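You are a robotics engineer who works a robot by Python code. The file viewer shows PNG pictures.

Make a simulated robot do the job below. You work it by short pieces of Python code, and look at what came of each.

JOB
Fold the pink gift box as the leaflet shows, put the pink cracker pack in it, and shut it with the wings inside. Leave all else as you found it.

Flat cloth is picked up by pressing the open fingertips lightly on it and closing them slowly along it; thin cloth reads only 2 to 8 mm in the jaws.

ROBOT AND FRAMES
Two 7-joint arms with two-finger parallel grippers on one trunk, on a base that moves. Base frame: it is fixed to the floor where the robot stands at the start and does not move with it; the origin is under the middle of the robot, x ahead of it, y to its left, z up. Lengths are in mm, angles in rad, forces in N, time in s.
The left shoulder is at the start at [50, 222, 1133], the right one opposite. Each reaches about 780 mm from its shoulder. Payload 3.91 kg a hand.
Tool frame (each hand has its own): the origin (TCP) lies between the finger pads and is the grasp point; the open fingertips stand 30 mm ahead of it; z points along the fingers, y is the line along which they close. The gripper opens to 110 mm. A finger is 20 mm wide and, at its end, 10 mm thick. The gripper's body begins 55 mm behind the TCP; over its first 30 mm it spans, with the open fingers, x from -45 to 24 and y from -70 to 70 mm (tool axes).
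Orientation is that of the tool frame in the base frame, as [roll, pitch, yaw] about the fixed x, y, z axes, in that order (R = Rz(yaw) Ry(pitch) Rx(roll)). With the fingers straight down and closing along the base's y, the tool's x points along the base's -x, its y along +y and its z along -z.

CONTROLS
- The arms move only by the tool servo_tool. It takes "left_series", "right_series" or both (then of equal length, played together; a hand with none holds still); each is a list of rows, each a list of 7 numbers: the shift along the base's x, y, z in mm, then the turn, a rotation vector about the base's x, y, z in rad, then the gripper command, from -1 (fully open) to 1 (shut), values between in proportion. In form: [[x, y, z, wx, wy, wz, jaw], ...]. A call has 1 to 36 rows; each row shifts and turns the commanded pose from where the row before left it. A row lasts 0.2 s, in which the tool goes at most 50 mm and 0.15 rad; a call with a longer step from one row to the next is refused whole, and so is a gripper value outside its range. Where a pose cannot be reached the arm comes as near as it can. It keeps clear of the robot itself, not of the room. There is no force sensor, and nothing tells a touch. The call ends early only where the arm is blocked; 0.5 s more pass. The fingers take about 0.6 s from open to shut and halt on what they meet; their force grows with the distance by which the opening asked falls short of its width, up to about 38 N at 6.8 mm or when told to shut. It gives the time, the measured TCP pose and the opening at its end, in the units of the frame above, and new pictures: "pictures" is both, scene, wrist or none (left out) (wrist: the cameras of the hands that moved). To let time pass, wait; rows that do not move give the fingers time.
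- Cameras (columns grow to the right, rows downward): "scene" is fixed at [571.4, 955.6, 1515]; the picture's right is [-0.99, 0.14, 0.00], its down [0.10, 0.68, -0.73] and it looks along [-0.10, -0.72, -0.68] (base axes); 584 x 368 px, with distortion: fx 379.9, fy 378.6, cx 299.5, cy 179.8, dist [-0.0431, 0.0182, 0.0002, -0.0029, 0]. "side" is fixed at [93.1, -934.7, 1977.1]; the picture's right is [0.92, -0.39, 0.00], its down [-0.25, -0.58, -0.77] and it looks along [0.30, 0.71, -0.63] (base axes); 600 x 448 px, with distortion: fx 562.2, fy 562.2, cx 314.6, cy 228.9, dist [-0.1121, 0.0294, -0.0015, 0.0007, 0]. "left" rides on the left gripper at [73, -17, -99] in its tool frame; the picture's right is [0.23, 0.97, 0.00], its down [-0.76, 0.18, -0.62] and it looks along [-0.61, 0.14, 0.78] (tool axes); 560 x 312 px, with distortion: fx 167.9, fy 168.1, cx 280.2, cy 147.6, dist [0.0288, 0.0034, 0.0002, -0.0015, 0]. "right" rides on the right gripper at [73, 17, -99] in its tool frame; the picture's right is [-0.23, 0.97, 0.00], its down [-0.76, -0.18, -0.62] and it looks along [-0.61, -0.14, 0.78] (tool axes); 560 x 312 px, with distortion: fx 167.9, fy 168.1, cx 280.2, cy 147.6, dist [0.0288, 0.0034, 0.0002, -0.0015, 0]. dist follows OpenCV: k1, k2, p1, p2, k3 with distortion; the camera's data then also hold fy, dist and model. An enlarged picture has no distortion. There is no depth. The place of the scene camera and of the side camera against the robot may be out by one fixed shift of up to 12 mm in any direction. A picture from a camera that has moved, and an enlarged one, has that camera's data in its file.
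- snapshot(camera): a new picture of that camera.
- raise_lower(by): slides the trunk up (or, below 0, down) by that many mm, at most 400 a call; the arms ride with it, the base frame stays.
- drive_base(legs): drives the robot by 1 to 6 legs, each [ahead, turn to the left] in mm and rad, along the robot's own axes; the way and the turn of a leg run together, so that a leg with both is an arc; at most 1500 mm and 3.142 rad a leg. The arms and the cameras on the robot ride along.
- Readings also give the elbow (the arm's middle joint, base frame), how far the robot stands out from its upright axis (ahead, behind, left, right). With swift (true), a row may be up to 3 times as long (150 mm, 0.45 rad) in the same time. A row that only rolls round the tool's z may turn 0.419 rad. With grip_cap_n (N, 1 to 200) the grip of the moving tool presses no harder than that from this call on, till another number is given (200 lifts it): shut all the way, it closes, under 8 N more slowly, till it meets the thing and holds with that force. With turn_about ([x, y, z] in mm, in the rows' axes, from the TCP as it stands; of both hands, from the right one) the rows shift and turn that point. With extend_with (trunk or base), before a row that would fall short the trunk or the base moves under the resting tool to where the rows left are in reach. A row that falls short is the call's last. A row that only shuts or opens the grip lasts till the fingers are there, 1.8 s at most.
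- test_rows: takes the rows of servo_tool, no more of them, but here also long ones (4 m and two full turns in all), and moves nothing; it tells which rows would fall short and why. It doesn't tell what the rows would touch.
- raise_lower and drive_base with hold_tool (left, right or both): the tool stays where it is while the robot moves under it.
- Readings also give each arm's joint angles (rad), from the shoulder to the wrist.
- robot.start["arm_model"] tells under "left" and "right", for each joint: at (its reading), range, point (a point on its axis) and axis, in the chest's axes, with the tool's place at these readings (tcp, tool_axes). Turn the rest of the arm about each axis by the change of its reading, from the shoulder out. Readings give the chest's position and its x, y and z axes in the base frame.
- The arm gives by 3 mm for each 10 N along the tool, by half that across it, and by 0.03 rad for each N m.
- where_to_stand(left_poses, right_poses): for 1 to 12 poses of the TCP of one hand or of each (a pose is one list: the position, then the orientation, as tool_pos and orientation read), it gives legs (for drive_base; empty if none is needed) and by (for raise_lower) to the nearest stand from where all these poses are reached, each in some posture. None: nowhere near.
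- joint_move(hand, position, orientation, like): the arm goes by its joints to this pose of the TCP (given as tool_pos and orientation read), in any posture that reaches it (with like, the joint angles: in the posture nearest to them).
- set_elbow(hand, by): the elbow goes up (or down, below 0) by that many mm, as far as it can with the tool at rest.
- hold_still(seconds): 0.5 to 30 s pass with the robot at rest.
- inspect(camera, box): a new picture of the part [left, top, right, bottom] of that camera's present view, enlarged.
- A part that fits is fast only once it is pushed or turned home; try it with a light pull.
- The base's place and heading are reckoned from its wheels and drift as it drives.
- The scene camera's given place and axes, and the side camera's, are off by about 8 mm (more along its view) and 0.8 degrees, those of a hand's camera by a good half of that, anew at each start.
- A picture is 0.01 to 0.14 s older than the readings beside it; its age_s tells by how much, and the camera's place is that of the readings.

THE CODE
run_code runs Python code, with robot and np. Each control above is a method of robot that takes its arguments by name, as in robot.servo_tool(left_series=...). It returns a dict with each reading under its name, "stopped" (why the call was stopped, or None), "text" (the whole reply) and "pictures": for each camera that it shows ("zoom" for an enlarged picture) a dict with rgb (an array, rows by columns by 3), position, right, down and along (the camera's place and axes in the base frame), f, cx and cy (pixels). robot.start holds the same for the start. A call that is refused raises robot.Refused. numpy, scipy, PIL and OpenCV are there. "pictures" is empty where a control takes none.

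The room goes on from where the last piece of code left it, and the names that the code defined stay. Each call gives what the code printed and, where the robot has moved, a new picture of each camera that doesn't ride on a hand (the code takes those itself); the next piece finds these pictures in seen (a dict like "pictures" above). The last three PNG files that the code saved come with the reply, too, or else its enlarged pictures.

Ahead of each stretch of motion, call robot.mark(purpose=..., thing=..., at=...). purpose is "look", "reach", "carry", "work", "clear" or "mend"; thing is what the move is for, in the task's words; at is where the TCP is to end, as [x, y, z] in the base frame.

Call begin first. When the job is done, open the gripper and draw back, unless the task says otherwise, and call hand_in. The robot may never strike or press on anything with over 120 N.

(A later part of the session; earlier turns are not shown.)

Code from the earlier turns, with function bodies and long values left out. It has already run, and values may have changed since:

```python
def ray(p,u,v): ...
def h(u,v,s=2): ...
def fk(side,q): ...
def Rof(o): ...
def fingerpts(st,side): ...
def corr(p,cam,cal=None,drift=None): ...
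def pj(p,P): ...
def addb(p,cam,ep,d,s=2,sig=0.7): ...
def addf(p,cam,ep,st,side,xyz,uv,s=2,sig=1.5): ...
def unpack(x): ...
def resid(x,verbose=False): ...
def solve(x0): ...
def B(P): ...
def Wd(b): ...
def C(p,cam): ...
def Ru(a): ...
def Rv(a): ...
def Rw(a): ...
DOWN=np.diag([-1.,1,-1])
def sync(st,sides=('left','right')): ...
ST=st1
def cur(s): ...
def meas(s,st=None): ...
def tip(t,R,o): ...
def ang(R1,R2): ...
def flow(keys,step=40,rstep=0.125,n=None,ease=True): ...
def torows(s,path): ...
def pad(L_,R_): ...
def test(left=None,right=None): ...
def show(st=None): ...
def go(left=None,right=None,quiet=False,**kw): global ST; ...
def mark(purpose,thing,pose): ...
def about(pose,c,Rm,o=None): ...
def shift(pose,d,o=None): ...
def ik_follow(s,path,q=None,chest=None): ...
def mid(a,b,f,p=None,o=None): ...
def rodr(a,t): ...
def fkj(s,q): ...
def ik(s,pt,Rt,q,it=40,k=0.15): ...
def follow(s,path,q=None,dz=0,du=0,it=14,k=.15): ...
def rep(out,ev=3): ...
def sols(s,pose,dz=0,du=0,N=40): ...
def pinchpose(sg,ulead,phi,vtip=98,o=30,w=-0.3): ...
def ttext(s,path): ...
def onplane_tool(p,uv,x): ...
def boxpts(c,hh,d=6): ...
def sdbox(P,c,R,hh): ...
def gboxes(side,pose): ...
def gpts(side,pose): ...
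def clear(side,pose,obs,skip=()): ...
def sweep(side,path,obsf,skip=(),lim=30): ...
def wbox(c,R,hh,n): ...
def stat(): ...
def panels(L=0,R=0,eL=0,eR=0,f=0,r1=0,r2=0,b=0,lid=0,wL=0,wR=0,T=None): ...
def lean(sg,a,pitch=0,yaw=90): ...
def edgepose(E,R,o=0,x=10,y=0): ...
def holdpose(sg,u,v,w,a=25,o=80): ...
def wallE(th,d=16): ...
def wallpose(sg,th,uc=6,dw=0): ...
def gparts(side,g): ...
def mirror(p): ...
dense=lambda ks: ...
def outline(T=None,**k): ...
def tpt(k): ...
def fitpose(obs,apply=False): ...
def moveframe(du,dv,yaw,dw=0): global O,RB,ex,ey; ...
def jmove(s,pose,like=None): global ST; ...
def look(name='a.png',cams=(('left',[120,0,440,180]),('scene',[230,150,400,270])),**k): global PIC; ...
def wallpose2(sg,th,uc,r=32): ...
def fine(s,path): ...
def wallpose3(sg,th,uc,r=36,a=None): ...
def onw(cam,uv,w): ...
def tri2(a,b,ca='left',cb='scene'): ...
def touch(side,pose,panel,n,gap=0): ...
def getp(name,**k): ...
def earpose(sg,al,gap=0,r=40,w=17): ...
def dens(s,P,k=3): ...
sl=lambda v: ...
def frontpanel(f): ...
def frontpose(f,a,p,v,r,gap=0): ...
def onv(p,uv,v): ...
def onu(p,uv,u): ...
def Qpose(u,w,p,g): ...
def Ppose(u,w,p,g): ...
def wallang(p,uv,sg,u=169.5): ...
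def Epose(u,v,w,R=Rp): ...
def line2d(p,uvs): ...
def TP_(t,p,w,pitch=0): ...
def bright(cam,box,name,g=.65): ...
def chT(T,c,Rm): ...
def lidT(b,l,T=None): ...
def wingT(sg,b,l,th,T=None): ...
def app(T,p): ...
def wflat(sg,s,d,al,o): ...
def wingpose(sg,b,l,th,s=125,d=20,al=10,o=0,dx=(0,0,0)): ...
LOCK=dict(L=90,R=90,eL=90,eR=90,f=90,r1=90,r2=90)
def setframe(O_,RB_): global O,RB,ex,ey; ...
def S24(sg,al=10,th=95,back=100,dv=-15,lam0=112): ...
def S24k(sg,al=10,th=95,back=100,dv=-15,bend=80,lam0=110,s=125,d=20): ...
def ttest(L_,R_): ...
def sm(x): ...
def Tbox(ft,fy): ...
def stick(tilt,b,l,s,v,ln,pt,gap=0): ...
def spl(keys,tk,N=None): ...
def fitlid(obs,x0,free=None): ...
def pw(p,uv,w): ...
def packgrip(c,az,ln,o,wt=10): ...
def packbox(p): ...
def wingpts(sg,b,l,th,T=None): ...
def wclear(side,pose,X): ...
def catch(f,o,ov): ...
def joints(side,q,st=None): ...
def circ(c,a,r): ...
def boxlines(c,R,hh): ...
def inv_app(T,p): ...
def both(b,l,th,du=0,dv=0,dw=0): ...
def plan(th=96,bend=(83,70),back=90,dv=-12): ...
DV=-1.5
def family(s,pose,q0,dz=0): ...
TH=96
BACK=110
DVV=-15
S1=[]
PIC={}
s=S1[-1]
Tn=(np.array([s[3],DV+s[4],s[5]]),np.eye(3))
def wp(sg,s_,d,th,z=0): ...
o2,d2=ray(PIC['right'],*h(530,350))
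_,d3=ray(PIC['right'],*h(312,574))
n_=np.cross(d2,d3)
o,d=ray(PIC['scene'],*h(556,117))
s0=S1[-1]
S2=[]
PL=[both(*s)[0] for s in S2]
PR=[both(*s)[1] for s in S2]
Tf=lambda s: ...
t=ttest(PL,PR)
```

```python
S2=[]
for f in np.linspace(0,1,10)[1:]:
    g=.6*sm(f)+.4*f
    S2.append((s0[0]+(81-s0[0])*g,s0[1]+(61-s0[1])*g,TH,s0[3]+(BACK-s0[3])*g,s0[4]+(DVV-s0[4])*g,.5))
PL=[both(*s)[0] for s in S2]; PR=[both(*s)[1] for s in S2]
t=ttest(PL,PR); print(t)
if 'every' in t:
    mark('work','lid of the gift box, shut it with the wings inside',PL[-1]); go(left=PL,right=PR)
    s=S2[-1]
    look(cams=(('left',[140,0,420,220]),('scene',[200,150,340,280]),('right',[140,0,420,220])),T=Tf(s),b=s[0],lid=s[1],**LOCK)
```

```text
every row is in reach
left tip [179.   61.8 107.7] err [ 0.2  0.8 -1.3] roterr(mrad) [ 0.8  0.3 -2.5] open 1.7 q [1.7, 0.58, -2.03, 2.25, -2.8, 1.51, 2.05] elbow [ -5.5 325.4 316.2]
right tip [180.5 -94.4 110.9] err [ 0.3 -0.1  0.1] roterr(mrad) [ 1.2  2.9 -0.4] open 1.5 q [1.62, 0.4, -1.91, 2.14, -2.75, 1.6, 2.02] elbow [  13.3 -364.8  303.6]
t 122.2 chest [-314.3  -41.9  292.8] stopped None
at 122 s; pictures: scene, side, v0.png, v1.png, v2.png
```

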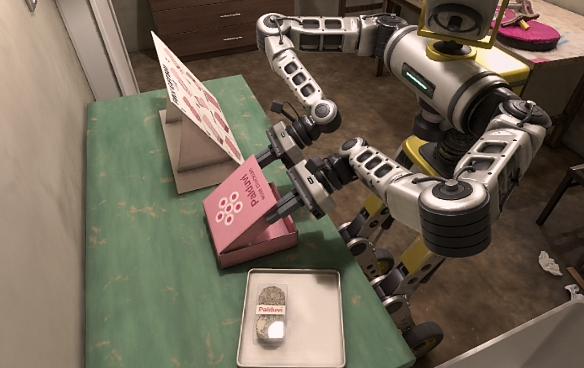

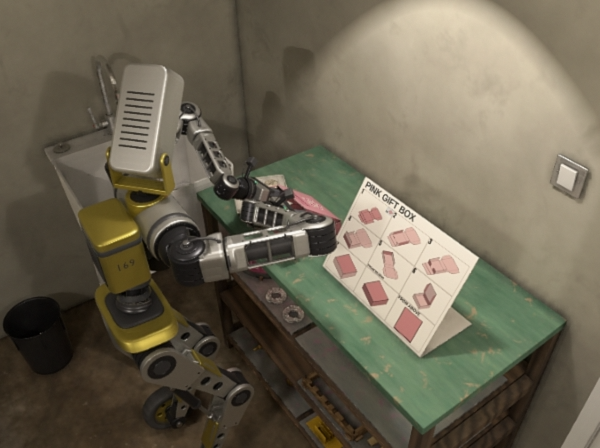

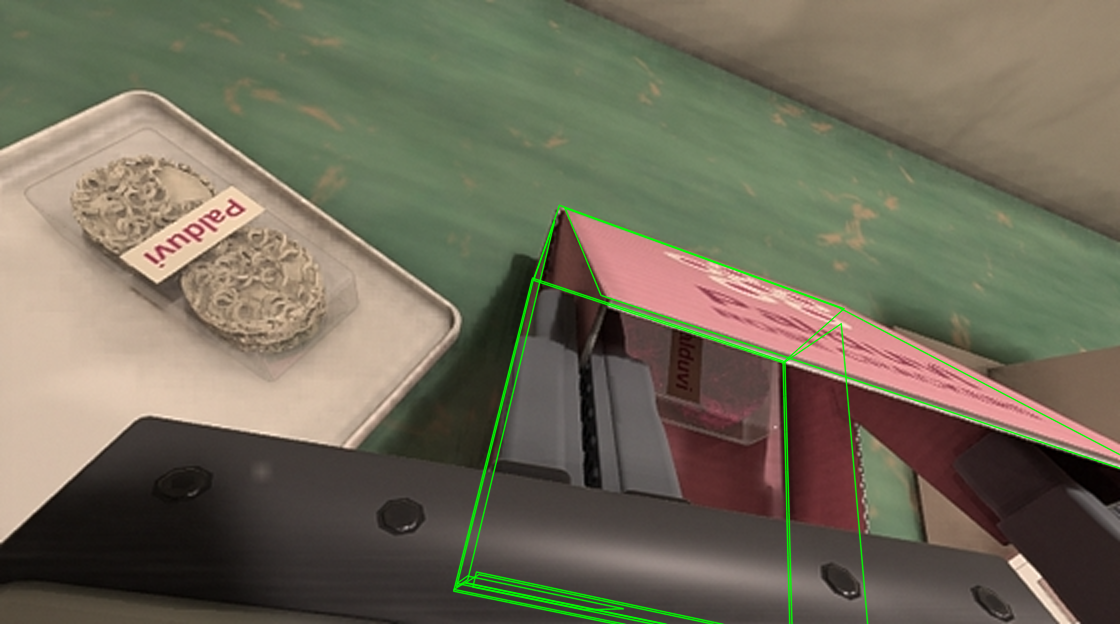

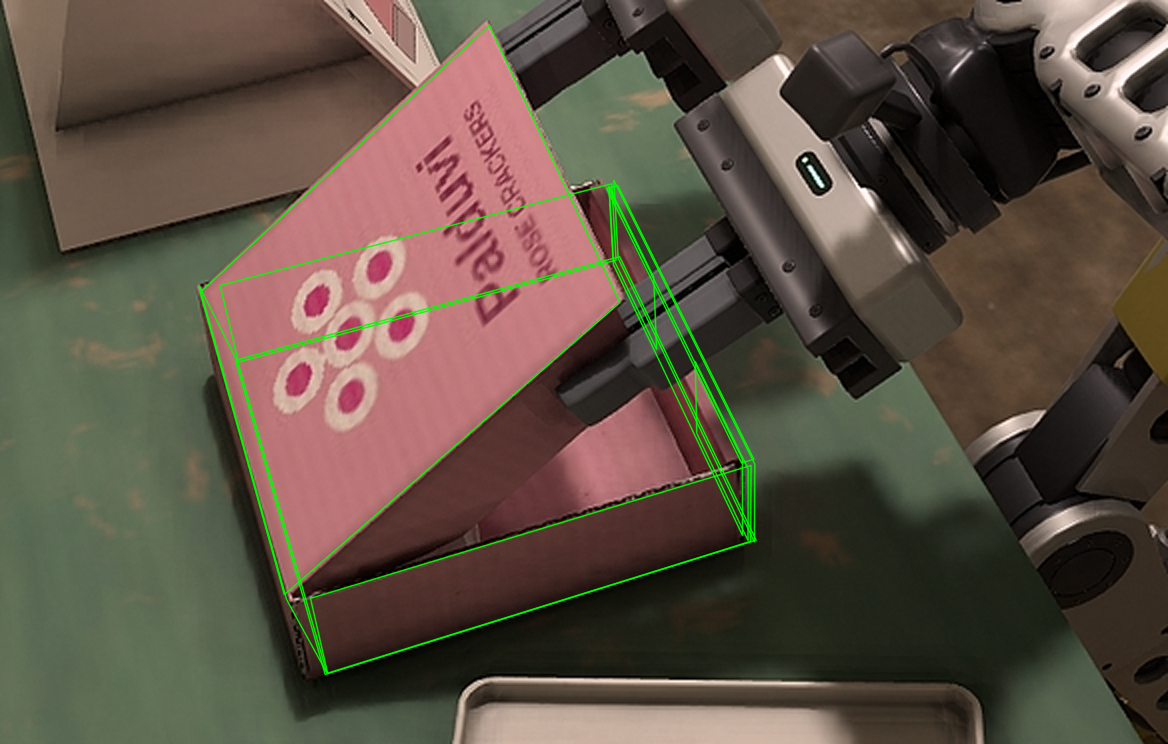

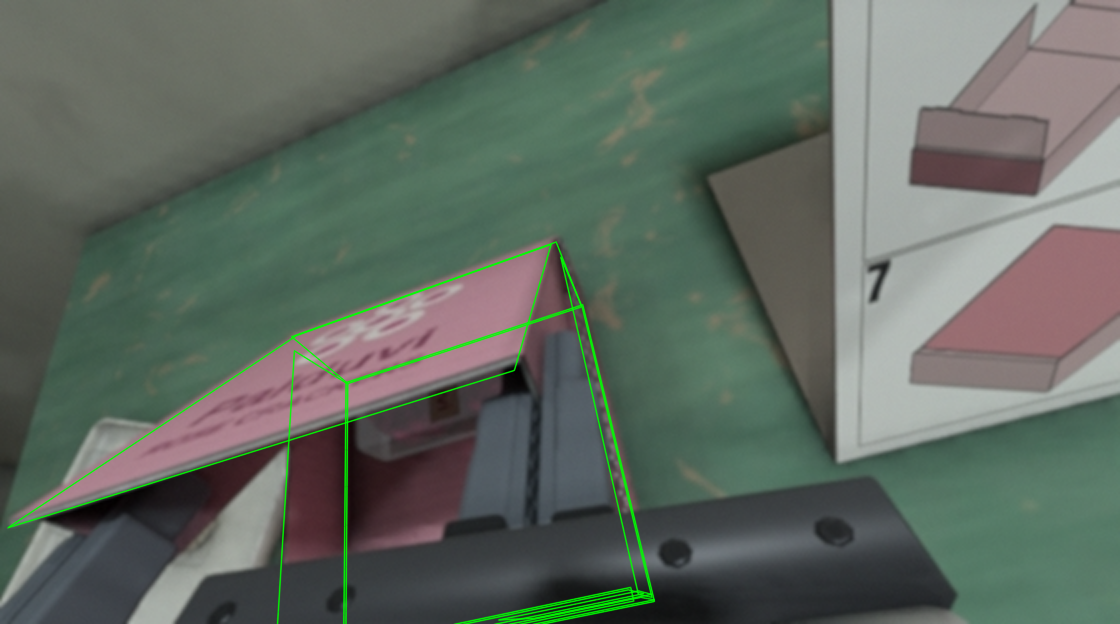

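```python
s1=S2[-1]
for lam,th in((33,96),(30,96),(28,96),(28,90),(25,90),(22,90)):
    S3=[(81,61+(38-lam)*g,TH+(th-TH)*g,BACK,DVV,.5+.3*g) for g in (.15,.38,.62,.85,1)]
    PL=[both(*s)[0] for s in S3]; PR=[both(*s)[1] for s in S3]
    o=follow('left',PL+[PL[-1]]*6,k=0)[-1]; o2=follow('right',PR+[PR[-1]]*6,k=0)[-1]
    print(lam,th,ttest(PL,PR)[:150],np.round(o[0],2),round(o[1],1),o[2].round(),np.round(o2[0],2),o2[2].round())
```

```text
33 96 every row is in reach [ 1.9  0.4 -2.3  2.3 -2.8  1.5  2.4] 0.1 [  8. 279. 366.] [ 1.7  0.3 -2.1  2.1 -2.8  1.6  2.2] [  21. -346.  312.]
30 96 every row is in reach [ 2.   0.2 -2.5  2.3 -2.8  1.5  2.6] 0.0 [ 13. 237. 389.] [ 1.8  0.2 -2.2  2.1 -2.8  1.6  2.3] [  25. -321.  334.]
28 96 every row is in reach [ 2.   0.1 -2.5  2.2 -2.8  1.6  2.7] 0.4 [ 15. 213. 394.] [ 1.8  0.2 -2.3  2.1 -2.8  1.7  2.4] [  26. -303.  344.]
28 90 every row is in reach [ 2.   0.2 -2.5  2.3 -2.8  1.6  2.6] 5.8 [ 14. 215. 397.] [ 1.8  0.2 -2.3  2.1 -2.8  1.6  2.4] [  24. -300.  354.]
25 90 left hand would fall short: row 4, 5 (row 4: joint 3, 5 at its end (1 is at the shoulder); short by 3.0 mm and 0.017 rad; another posture of the arm r [ 1.9  0.1 -2.5  2.2 -2.8  1.6  2.7] 15.2 [ 19. 201. 386.] [ 1.9  0.1 -2.4  2.1 -2.8  1.7  2.5] [  25. -272.  361.]
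22 90 left hand would fall short: row 4, 5 (row 4: joint 3, 5 at its end (1 is at the shoulder); short by 9.0 mm and 0.07 rad; another posture of the arm re [ 1.9  0.1 -2.5  2.2 -2.8  1.7  2.7] 25.6 [ 24. 186. 374.] [ 1.9 -0.  -2.5  2.1 -2.8  1.7  2.6] [  25. -248.  359.]
at 122 s; pictures: scene, side
```

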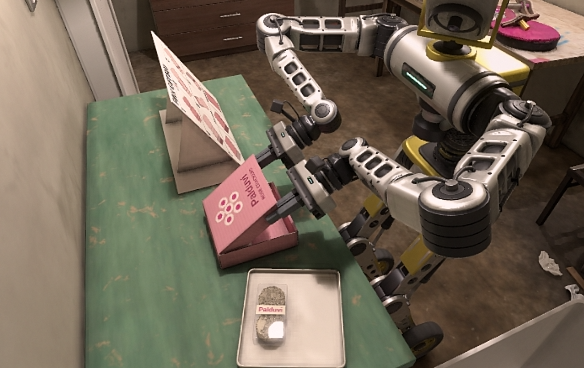

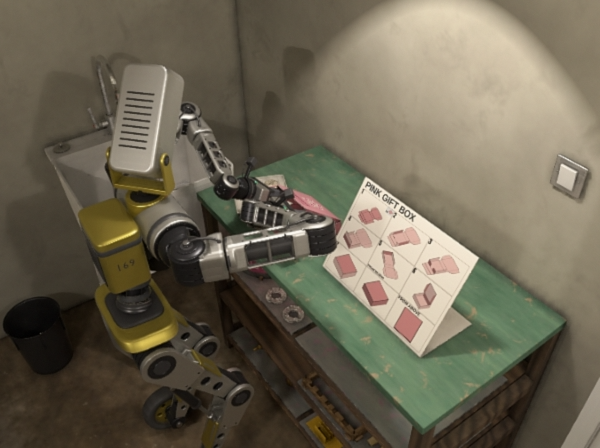

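```python
S3=[(81,61+7*g,TH+(85-TH)*q,BACK,DVV,.5+.3*g) for g,q in ((.15,0),(.4,.05),(.65,.25),(.87,.55),(1,.85),(1,1))]
PL=[both(*s)[0] for s in S3]; PR=[both(*s)[1] for s in S3]
t=ttest(PL,PR); print(t)
if 'every' in t:
    mark('work','lid of the gift box, shut it with the wings inside',PL[-1]); go(left=PL,right=PR)
    s=S3[-1]; Tn=(np.array([BACK+7.5,DV+DVV,0]),np.eye(3))
    look(cams=(('left',[200,60,500,230]),('scene',[215,160,325,275]),('right',[100,80,380,230])),T=Tn,b=90,lid=59,**LOCK)
```

```text
every row is in reach
left tip [172.4  64.6  94.9] err [ 0.1 -0.5 -0.6] roterr(mrad) [-13.8  -0.6   7.4] open 1.8 q [2.02, 0.25, -2.52, 2.27, -2.86, 1.47, 2.44] elbow [  7.4 237.9 404.3]
right tip [173.  -96.7  96.9] err [-0.4  1.3 -0.5] roterr(mrad) [ 7.1  1.  -7.8] open 1.5 q [1.75, 0.29, -2.19, 2.17, -2.86, 1.6, 2.12] elbow [  21.6 -338.2  333.3]
t 123.9 chest [-315.3  -42.   289.7] stopped None
at 124 s; pictures: scene, side, v0.png, v1.png, v2.png
```

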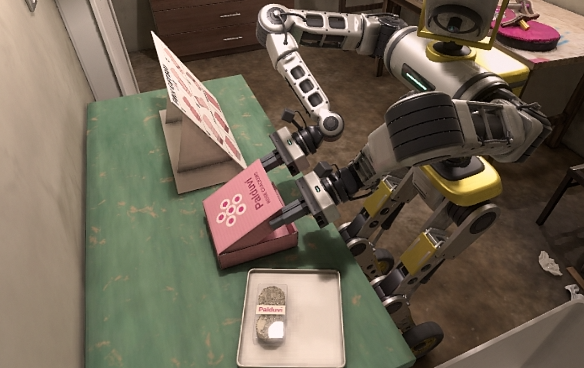

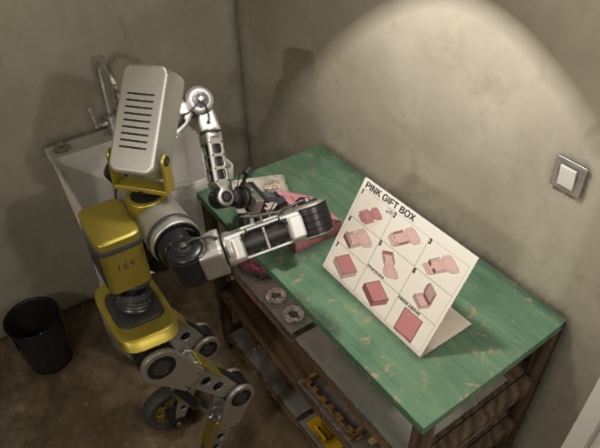

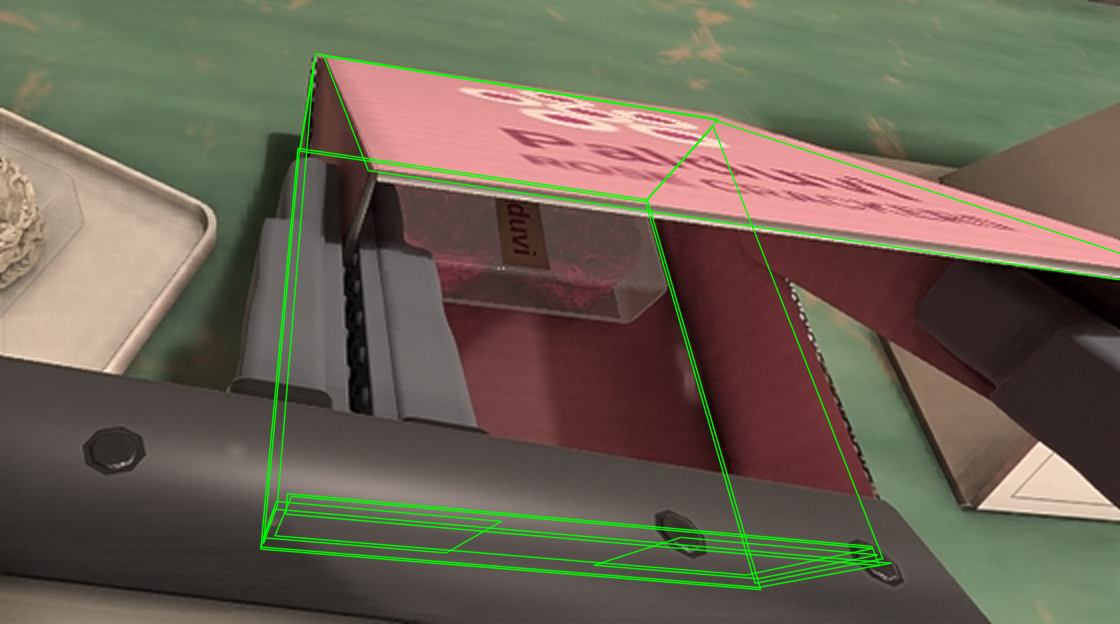

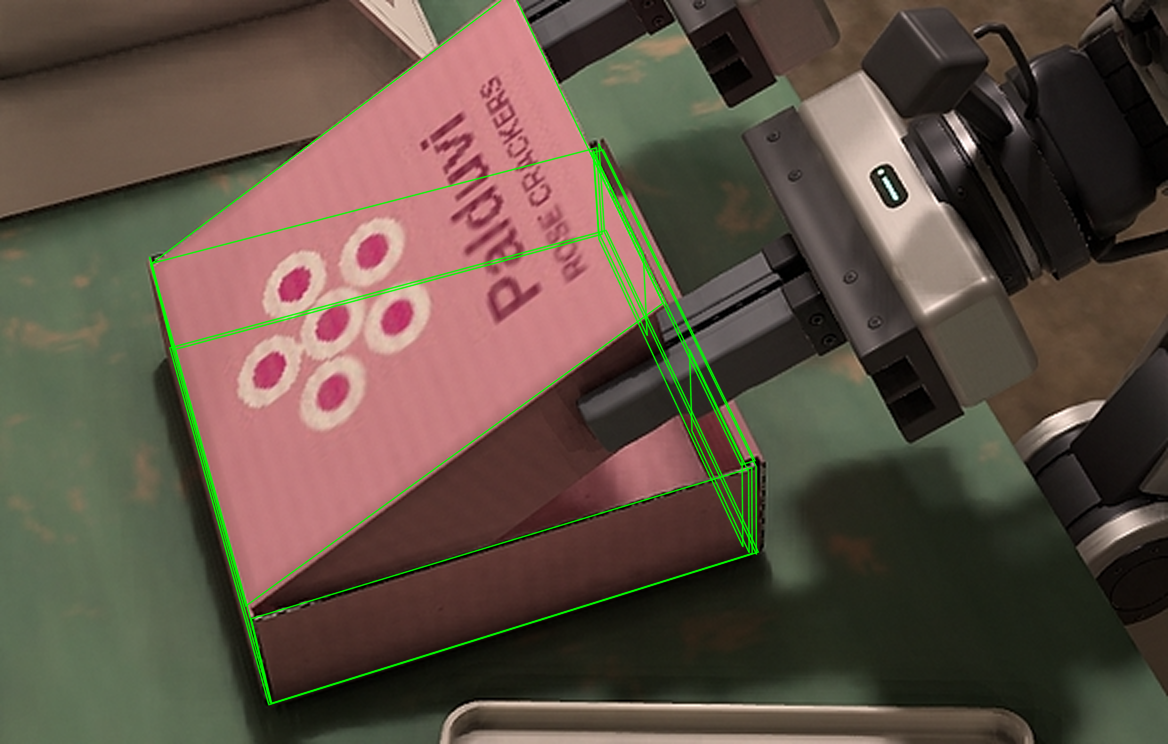

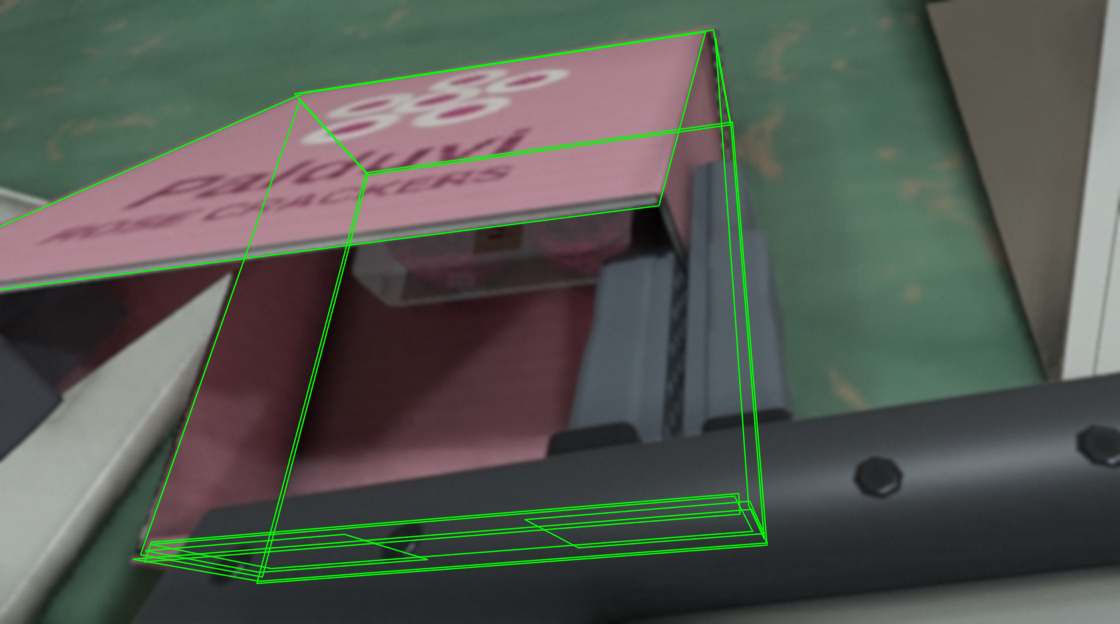

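```python
moveframe(BACK+7.0,DV+DVV,0)
print('hinge corners',onw('scene',(151,259),50.3).round(1),onw('scene',(247,607),50.3).round(1))
print('rim outer corners',onw('scene',(602,142),49).round(1),onw('scene',(765,462),48).round(1),'bottom',onw('scene',(760,553),-1.5).round(1),onw('scene',(270,704),-1.5).round(1))
print('lid front L',onv(PIC['left'],(375,173),80).round(1),'R',onv(PIC['right'],(658,196),-80).round(1))
def lidpt(lam,s,v): a=np.radians(lam); return np.array([170.5-s*np.cos(a)+.75*np.sin(a),v,49.75+s*np.sin(a)+.75*np.cos(a)])
def elev(e): return Rv(-(90-e))@Rw(180)@DOWN
print(np.round(elev(21),2),np.round(cur('right')[1],2))
VP=-45; SPR=138
def press(lam,e,gap=0): 
    a=np.radians(lam); return edgepose(lidpt(lam,SPR,VP)+gap*np.array([np.sin(a),0,np.cos(a)]),elev(e),0,x=-10)
a=cur('right'); ao=(a[0],a[1],13); ta=a[0]+30*a[1][:,2]; es=np.array([-np.cos(np.radians(31)),0,np.sin(np.radians(31))])
K=[ao,tip(ta+30*es+[0,0,-2],mid(ao,press(31,66),.2)[1],13),tip(ta+62*es+[0,2,2],mid(ao,press(31,66),.45)[1],11),tip([6,-68,152],mid(ao,press(31,66),.75)[1],4),press(31,66,22),press(31,66,1.5)]
PR=fine('right',spl(K,[0,2,3.7,5.7,8,10]))
D=dens('right',[ao]+PR,3); Xr=wingpts(-1,90,59,84)
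print('wing',min(wclear('right',p,Xr) for p in D[3:]))
sweep('right',D[3:-4],panels(b=90,lid=59,**LOCK)[:10]+gboxes('left',cur('left'))+stat(),lim=45)
print([round(float(np.linalg.norm(b[0]-a_[0]))) for a_,b in zip([a]+PR,PR)],ttext('right',PR)); rep(follow('right',PR,k=0),2)
bright('scene',[270,175,320,255],'a.png',.7);0
```

```text
hinge corners [169.8 -81.2  50.3] [170.2  81.6  50.3]
rim outer corners [ -1.8 -82.6  49. ] [-4.1 84.1 48. ] bottom [-2.4 83.7 -1.5] [170.4  83.   -1.5]
lid front L [ 23.2  80.  139.4] R [ 30.  -80.  134.9]
[[ 0.4 -0.   0.9]
 [-0.  -1.   0. ]
 [ 0.9 -0.  -0.4]] [[ 0.4  0.   0.9]
 [ 0.1 -1.   0. ]
 [ 0.9  0.1 -0.4]]
wing (5.5, 'r.tip')
right {'wallR': (43.9, 'r.tip', 'wallR', 0), 'lid': (8.4, 'r.tip', 'lid', 0), 'l': (33.9, 'r.body', 'l.body', 0)}
[14, 16, 23, 17, 17, 13, 42, 29, 7, 14] every row is in reach
0 [1.79, 0.32, -2.13, 2.22, -2.75, 1.58, 2.08] err 0.0 elbow [-100.7 -327.9  341.9] margin 0.11
2 [1.87, 0.38, -1.98, 2.29, -2.43, 1.54, 2.0] err 0.0 elbow [-110.4 -341.6  365.3] margin 0.22
4 [1.94, 0.42, -1.81, 2.19, -2.03, 1.46, 1.8] err 0.0 elbow [-121.2 -352.2  386.7] margin 0.32
6 [1.9, 0.35, -1.76, 1.86, -1.8, 1.38, 1.53] err 0.0 elbow [-111.9 -333.2  379.3] margin 0.63
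8 [1.86, 0.3, -1.76, 1.68, -1.72, 1.36, 1.4] err 0.0 elbow [-104.5 -318.7  368.7] margin 0.65
9 [1.85, 0.31, -1.77, 1.72, -1.74, 1.35, 1.44] err 0.0 elbow [-104.1 -320.7  365.2] margin 0.65
at 124 s; pictures: scene, side, a.png
```

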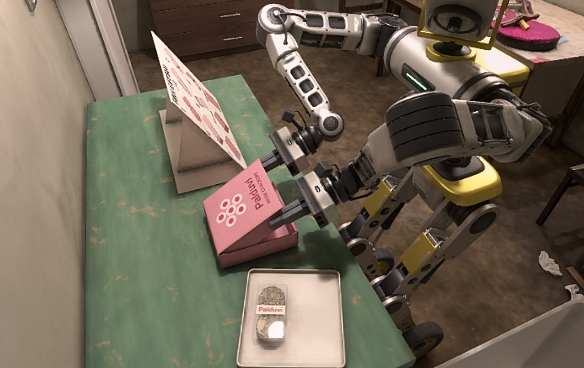

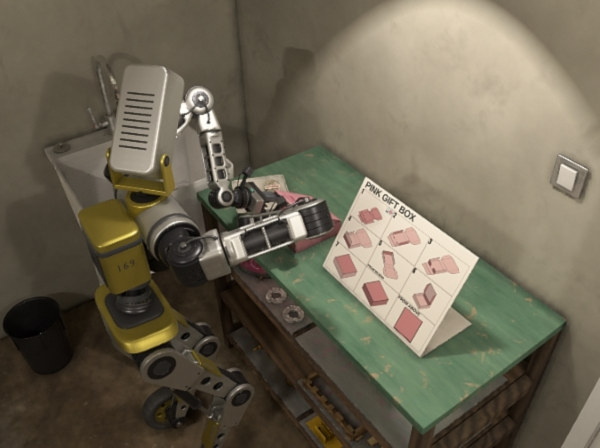

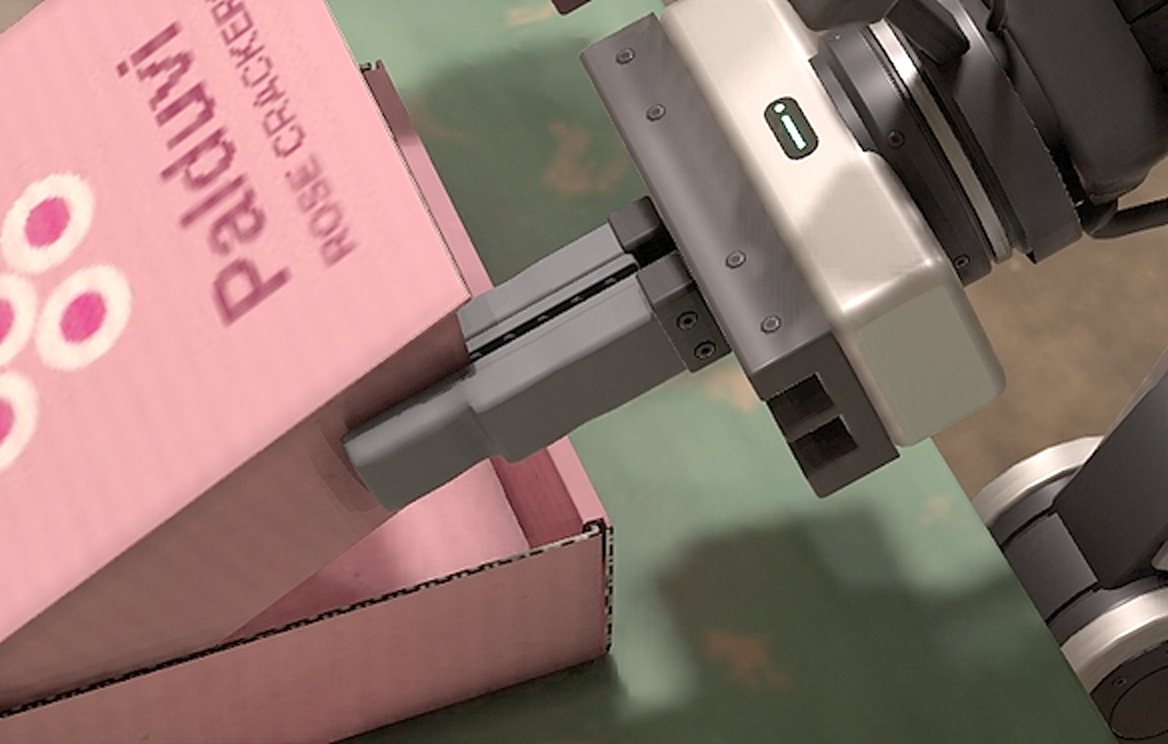

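```python
mark('clear','right wing of the lid',ao); go(right=[ao],quiet=True); print(ST['right_opening'],ST['left_opening'])
look(cams=(('left',[200,60,500,230]),('scene',[215,160,325,275])),b=90,lid=59,**LOCK)
```

```text
13.2 1.6
at 124 s; pictures: scene, side, v0.png, v1.png
```

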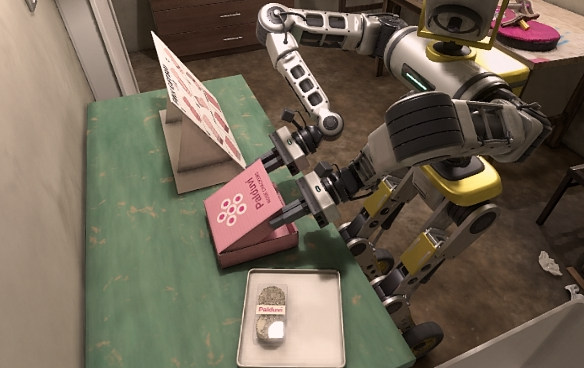

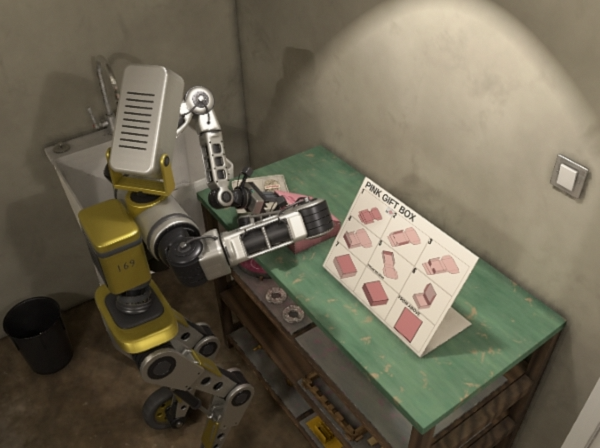

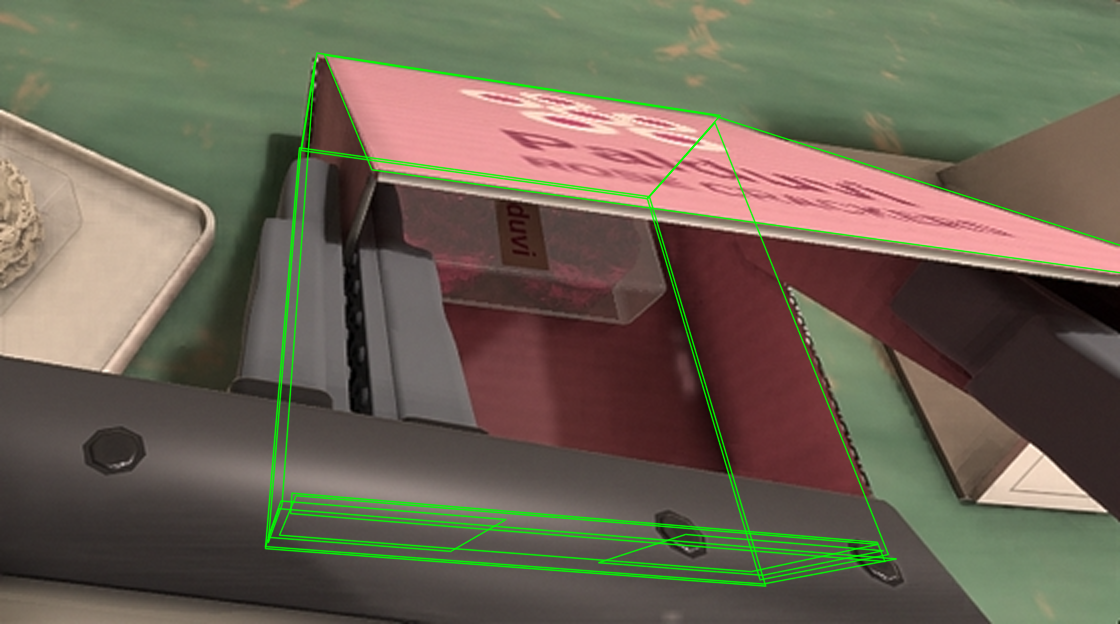

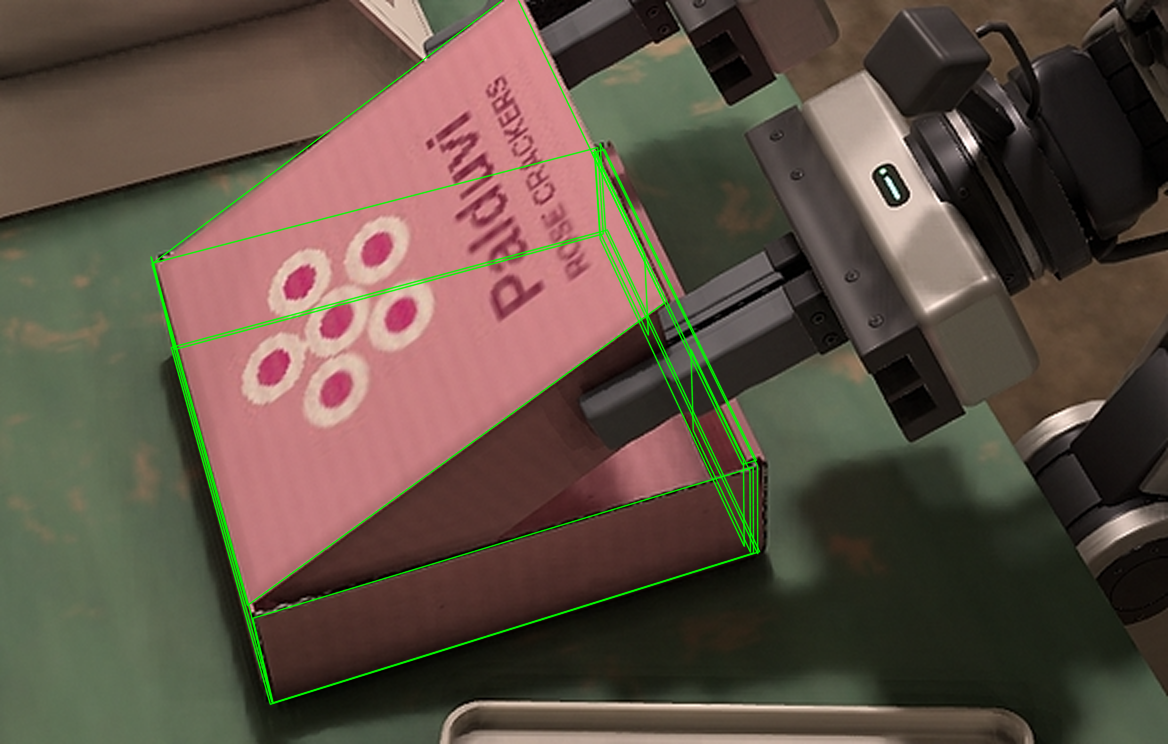

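```python
Rtop=PR[-1]
a=cur('left'); lo=(a[0],a[1],13); ta=a[0]+30*a[1][:,2]
Lend=tip([-10,165,175],Rv(-25)@Rw(170)@DOWN,50)
K=[lo,tip(ta+30*es+[0,0,-2],mid(lo,Lend,.2)[1],13),tip(ta+62*es+[0,3,2],mid(lo,Lend,.45)[1],14),tip([-10,120,148],mid(lo,Lend,.75)[1],32),Lend]
PLo=fine('left',spl(K,[0,2,3.7,6.5,10]))
PP=[Rtop]*3+[press(l,66) for l in (30,26.5,21.5,16,10.5,5.5,2,-.4)]
PLo,PP=pad(PLo,PP); lams=[31]*3+[30,26.5,21.5,16,10.5,5.5,2,0]
Xl=wingpts(1,90,59,85); D=dens('left',[lo]+PLo[:5],3)[3:]
print('wing',min(wclear('left',p,Xl) for p in D)); sweep('left',D,panels(b=90,lid=59,**LOCK)[:10],lim=30)
sweep('left',PLo,lambda i:panels(b=90,lid=90-lams[i],**LOCK)[:10]+gboxes('right',PP[i])+stat(),lim=50)
t1=ttest(PLo,[Rtop]*3+PP[3:]); t2=ttext('right',PR); print(t1,t2)
if 'every' in t1 and 'every' in t2:
    mark('reach','lid of the gift box',Rtop); go(right=PR)
    look(cams=(('right',[160,20,400,200]),('scene',[215,140,345,275])),b=90,lid=59,**LOCK)
```

```text
wing (6.0, 'l.tip')
left {'lid': (10.7, 'l.tip', 'lid', 0)}
left {'wallL': (45.6, 'l.tip', 'wallL', 0), 'lid': (11.8, 'l.tip', 'lid', 0), 'r': (36.8, 'l.body', 'r.body', 5)}
every row is in reach every row is in reach
left tip [53.9 80.8 94.9] err [-1.5 -0.6 -0.7] roterr(mrad) [-9.1 -2.6  0.5] open 1.6 q [2.02, 0.25, -2.53, 2.28, -2.86, 1.47, 2.44] elbow [-110.9  254.2  401.3]
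right tip [ 62.5 -45.  126.8] err [-0.1 -0.1 -0.1] roterr(mrad) [ 0.5 -2.1  4.5] open 0.0 q [1.83, 0.31, -1.76, 1.72, -1.76, 1.36, 1.44] elbow [-104.7 -322.1  362.5]
t 126.8 chest [-431.9  -27.5  290.8] stopped None
at 127 s; pictures: scene, side, v0.png, v1.png
```

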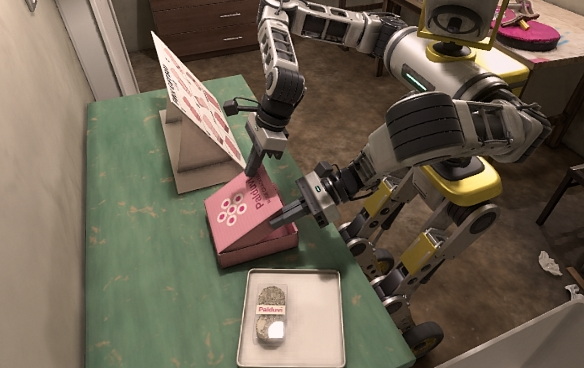

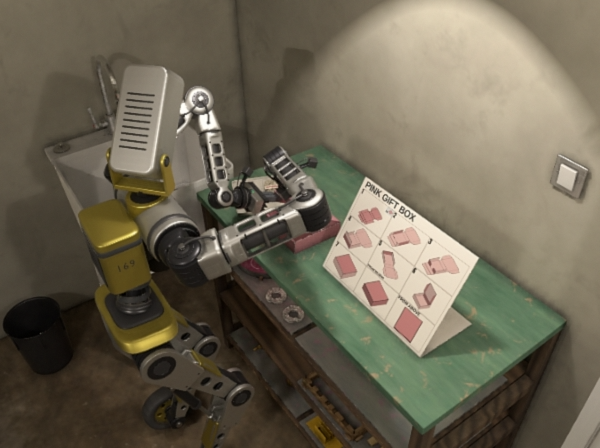

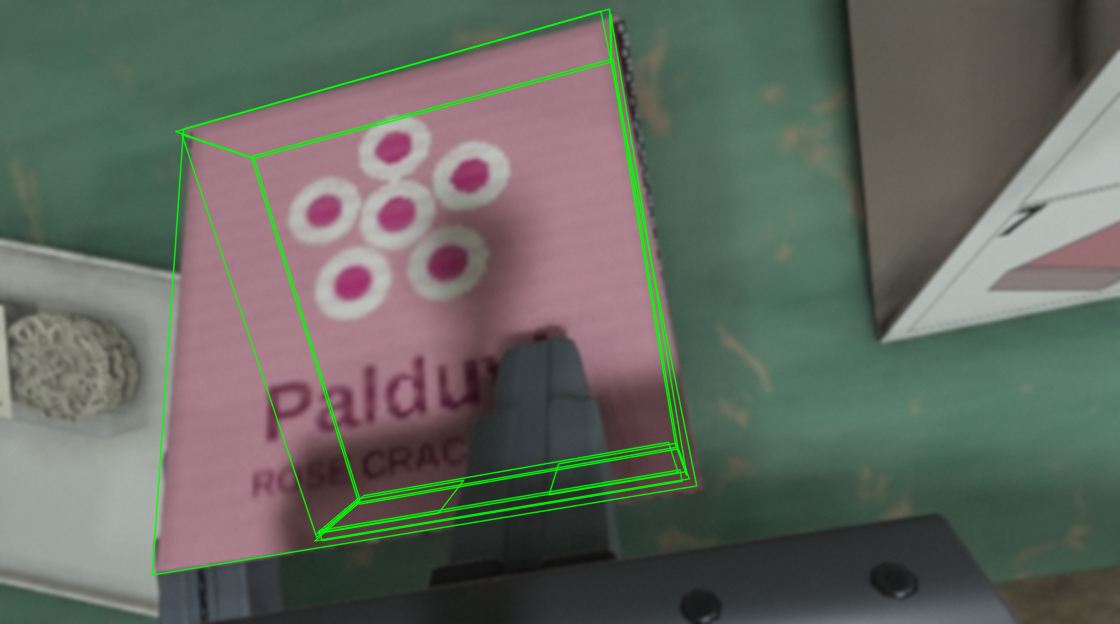

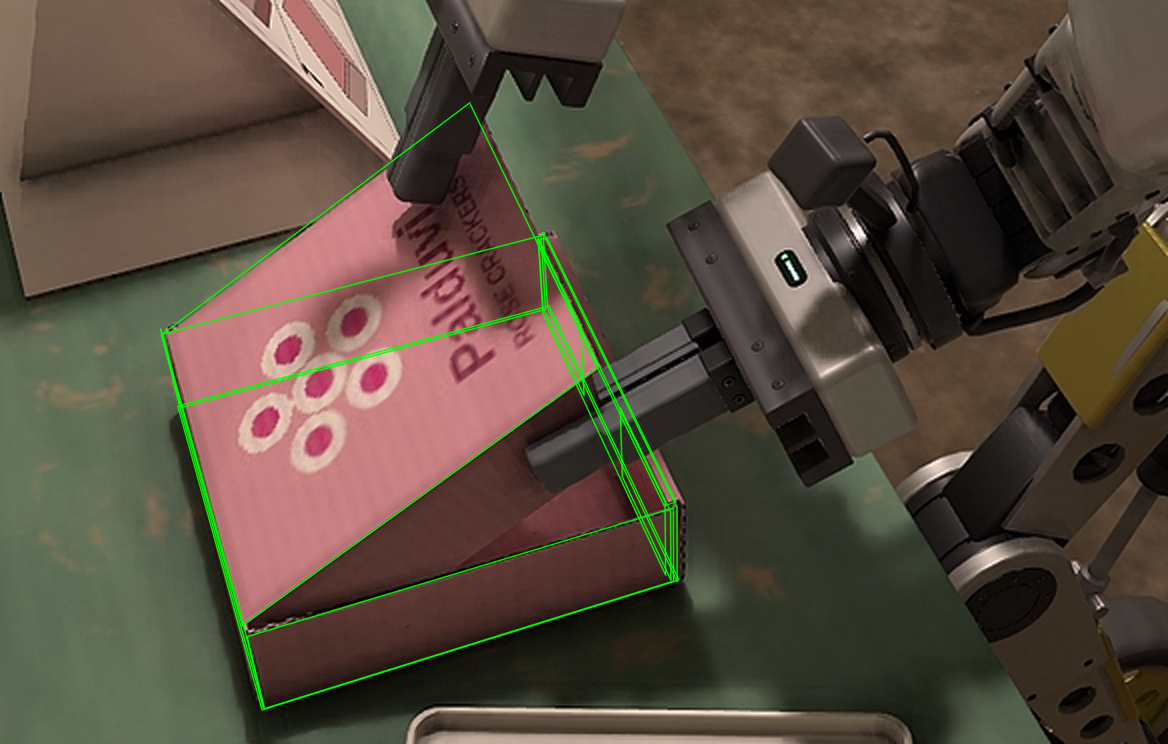

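```python
mark('clear','left wing of the lid',lo); go(left=[lo],quiet=True); print(ST['left_opening'])
if ST['left_opening']>10:
    mark('work','lid of the gift box, press it shut',PP[-1]); go(left=PLo,right=PP)
    look(cams=(('right',[160,0,400,200]),('scene',[215,165,325,280]),('left',[240,0,520,220])),b=90,lid=90,**LOCK)
```

```text
13.6
left tip [-11.5 164.3 175.2] err [-1.5 -0.6  0.2] roterr(mrad) [-5.2 -1.8  3.2] open 50.5 q [2.4, 0.88, -2.19, 2.24, -1.57, 1.18, 1.12] elbow [-234.1  416.   434.1]
right tip [ 41.5 -43.9  53.3] err [-0.2  1.  -0.4] roterr(mrad) [ 1.5 -3.1  4.9] open 0.0 q [1.71, 0.3, -1.85, 1.81, -1.93, 1.29, 1.58] elbow [ -96.9 -319.5  331. ]
t 130.0 chest [-431.7  -25.9  292.8] stopped None
at 130 s; pictures: scene, side, v0.png, v1.png, v2.png
```

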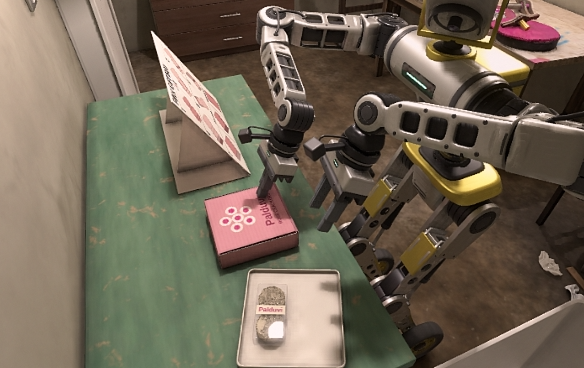

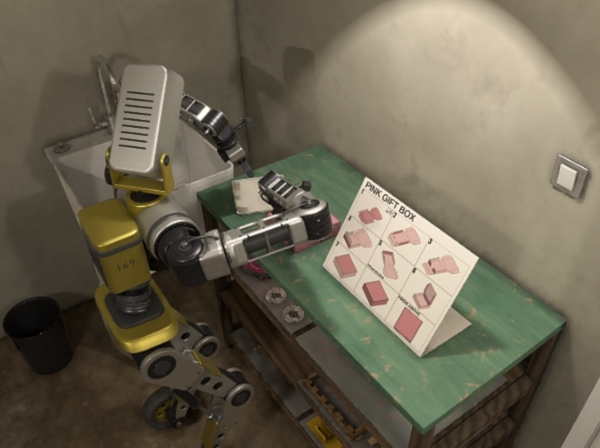

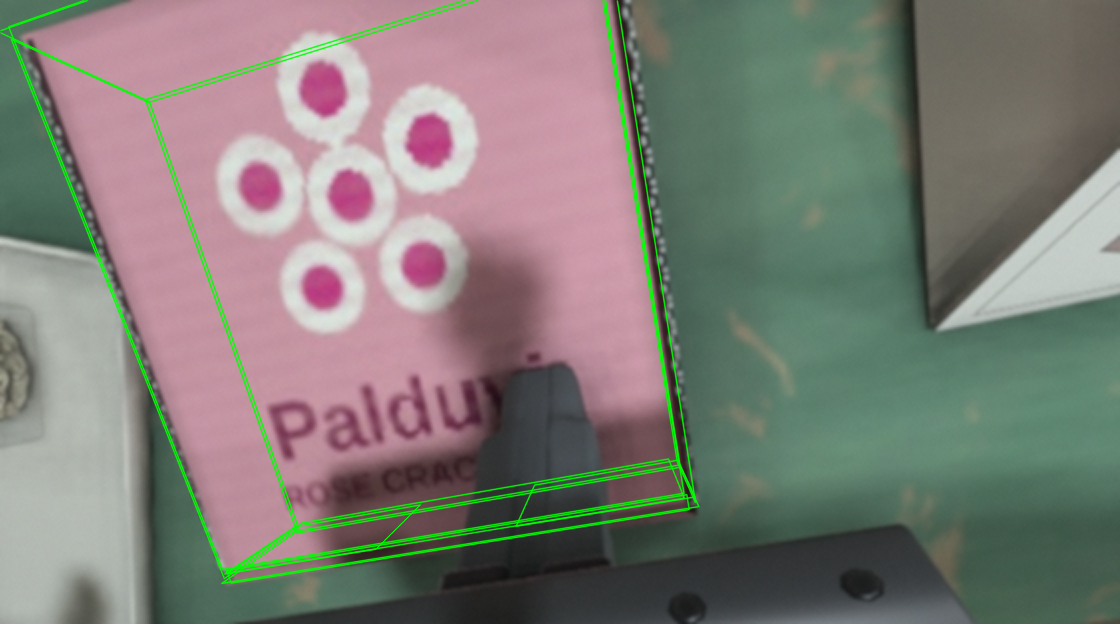

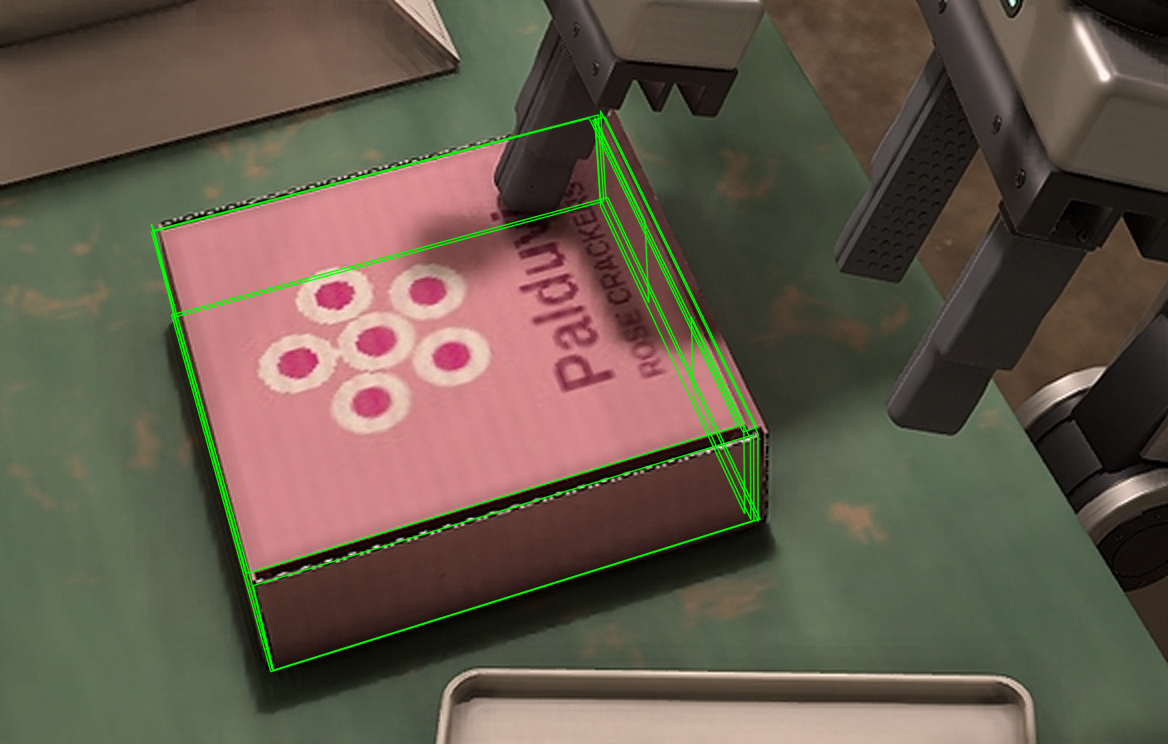

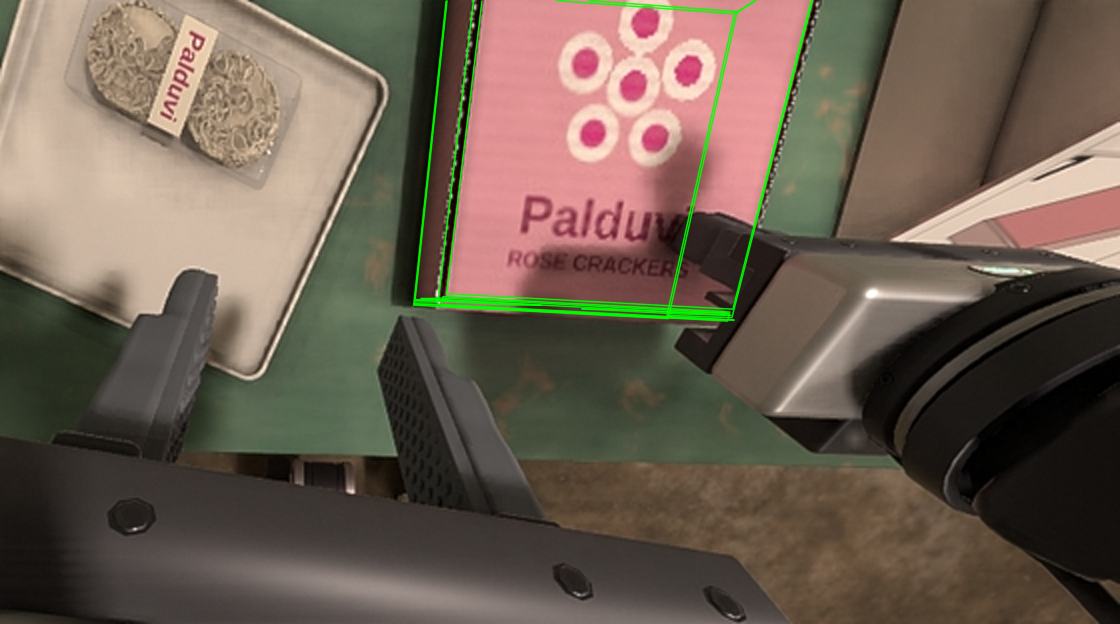

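```python
PIC={}
PIC['scene']=bright('scene',[270,215,310,258],'a.png',.7); PIC['left']=bright('left',[345,85,455,125],'b.png',.7); PIC['right']=bright('right',[160,140,340,200],'c.png',.6)
```

```text
at 130 s; pictures: a.png, b.png, c.png
```

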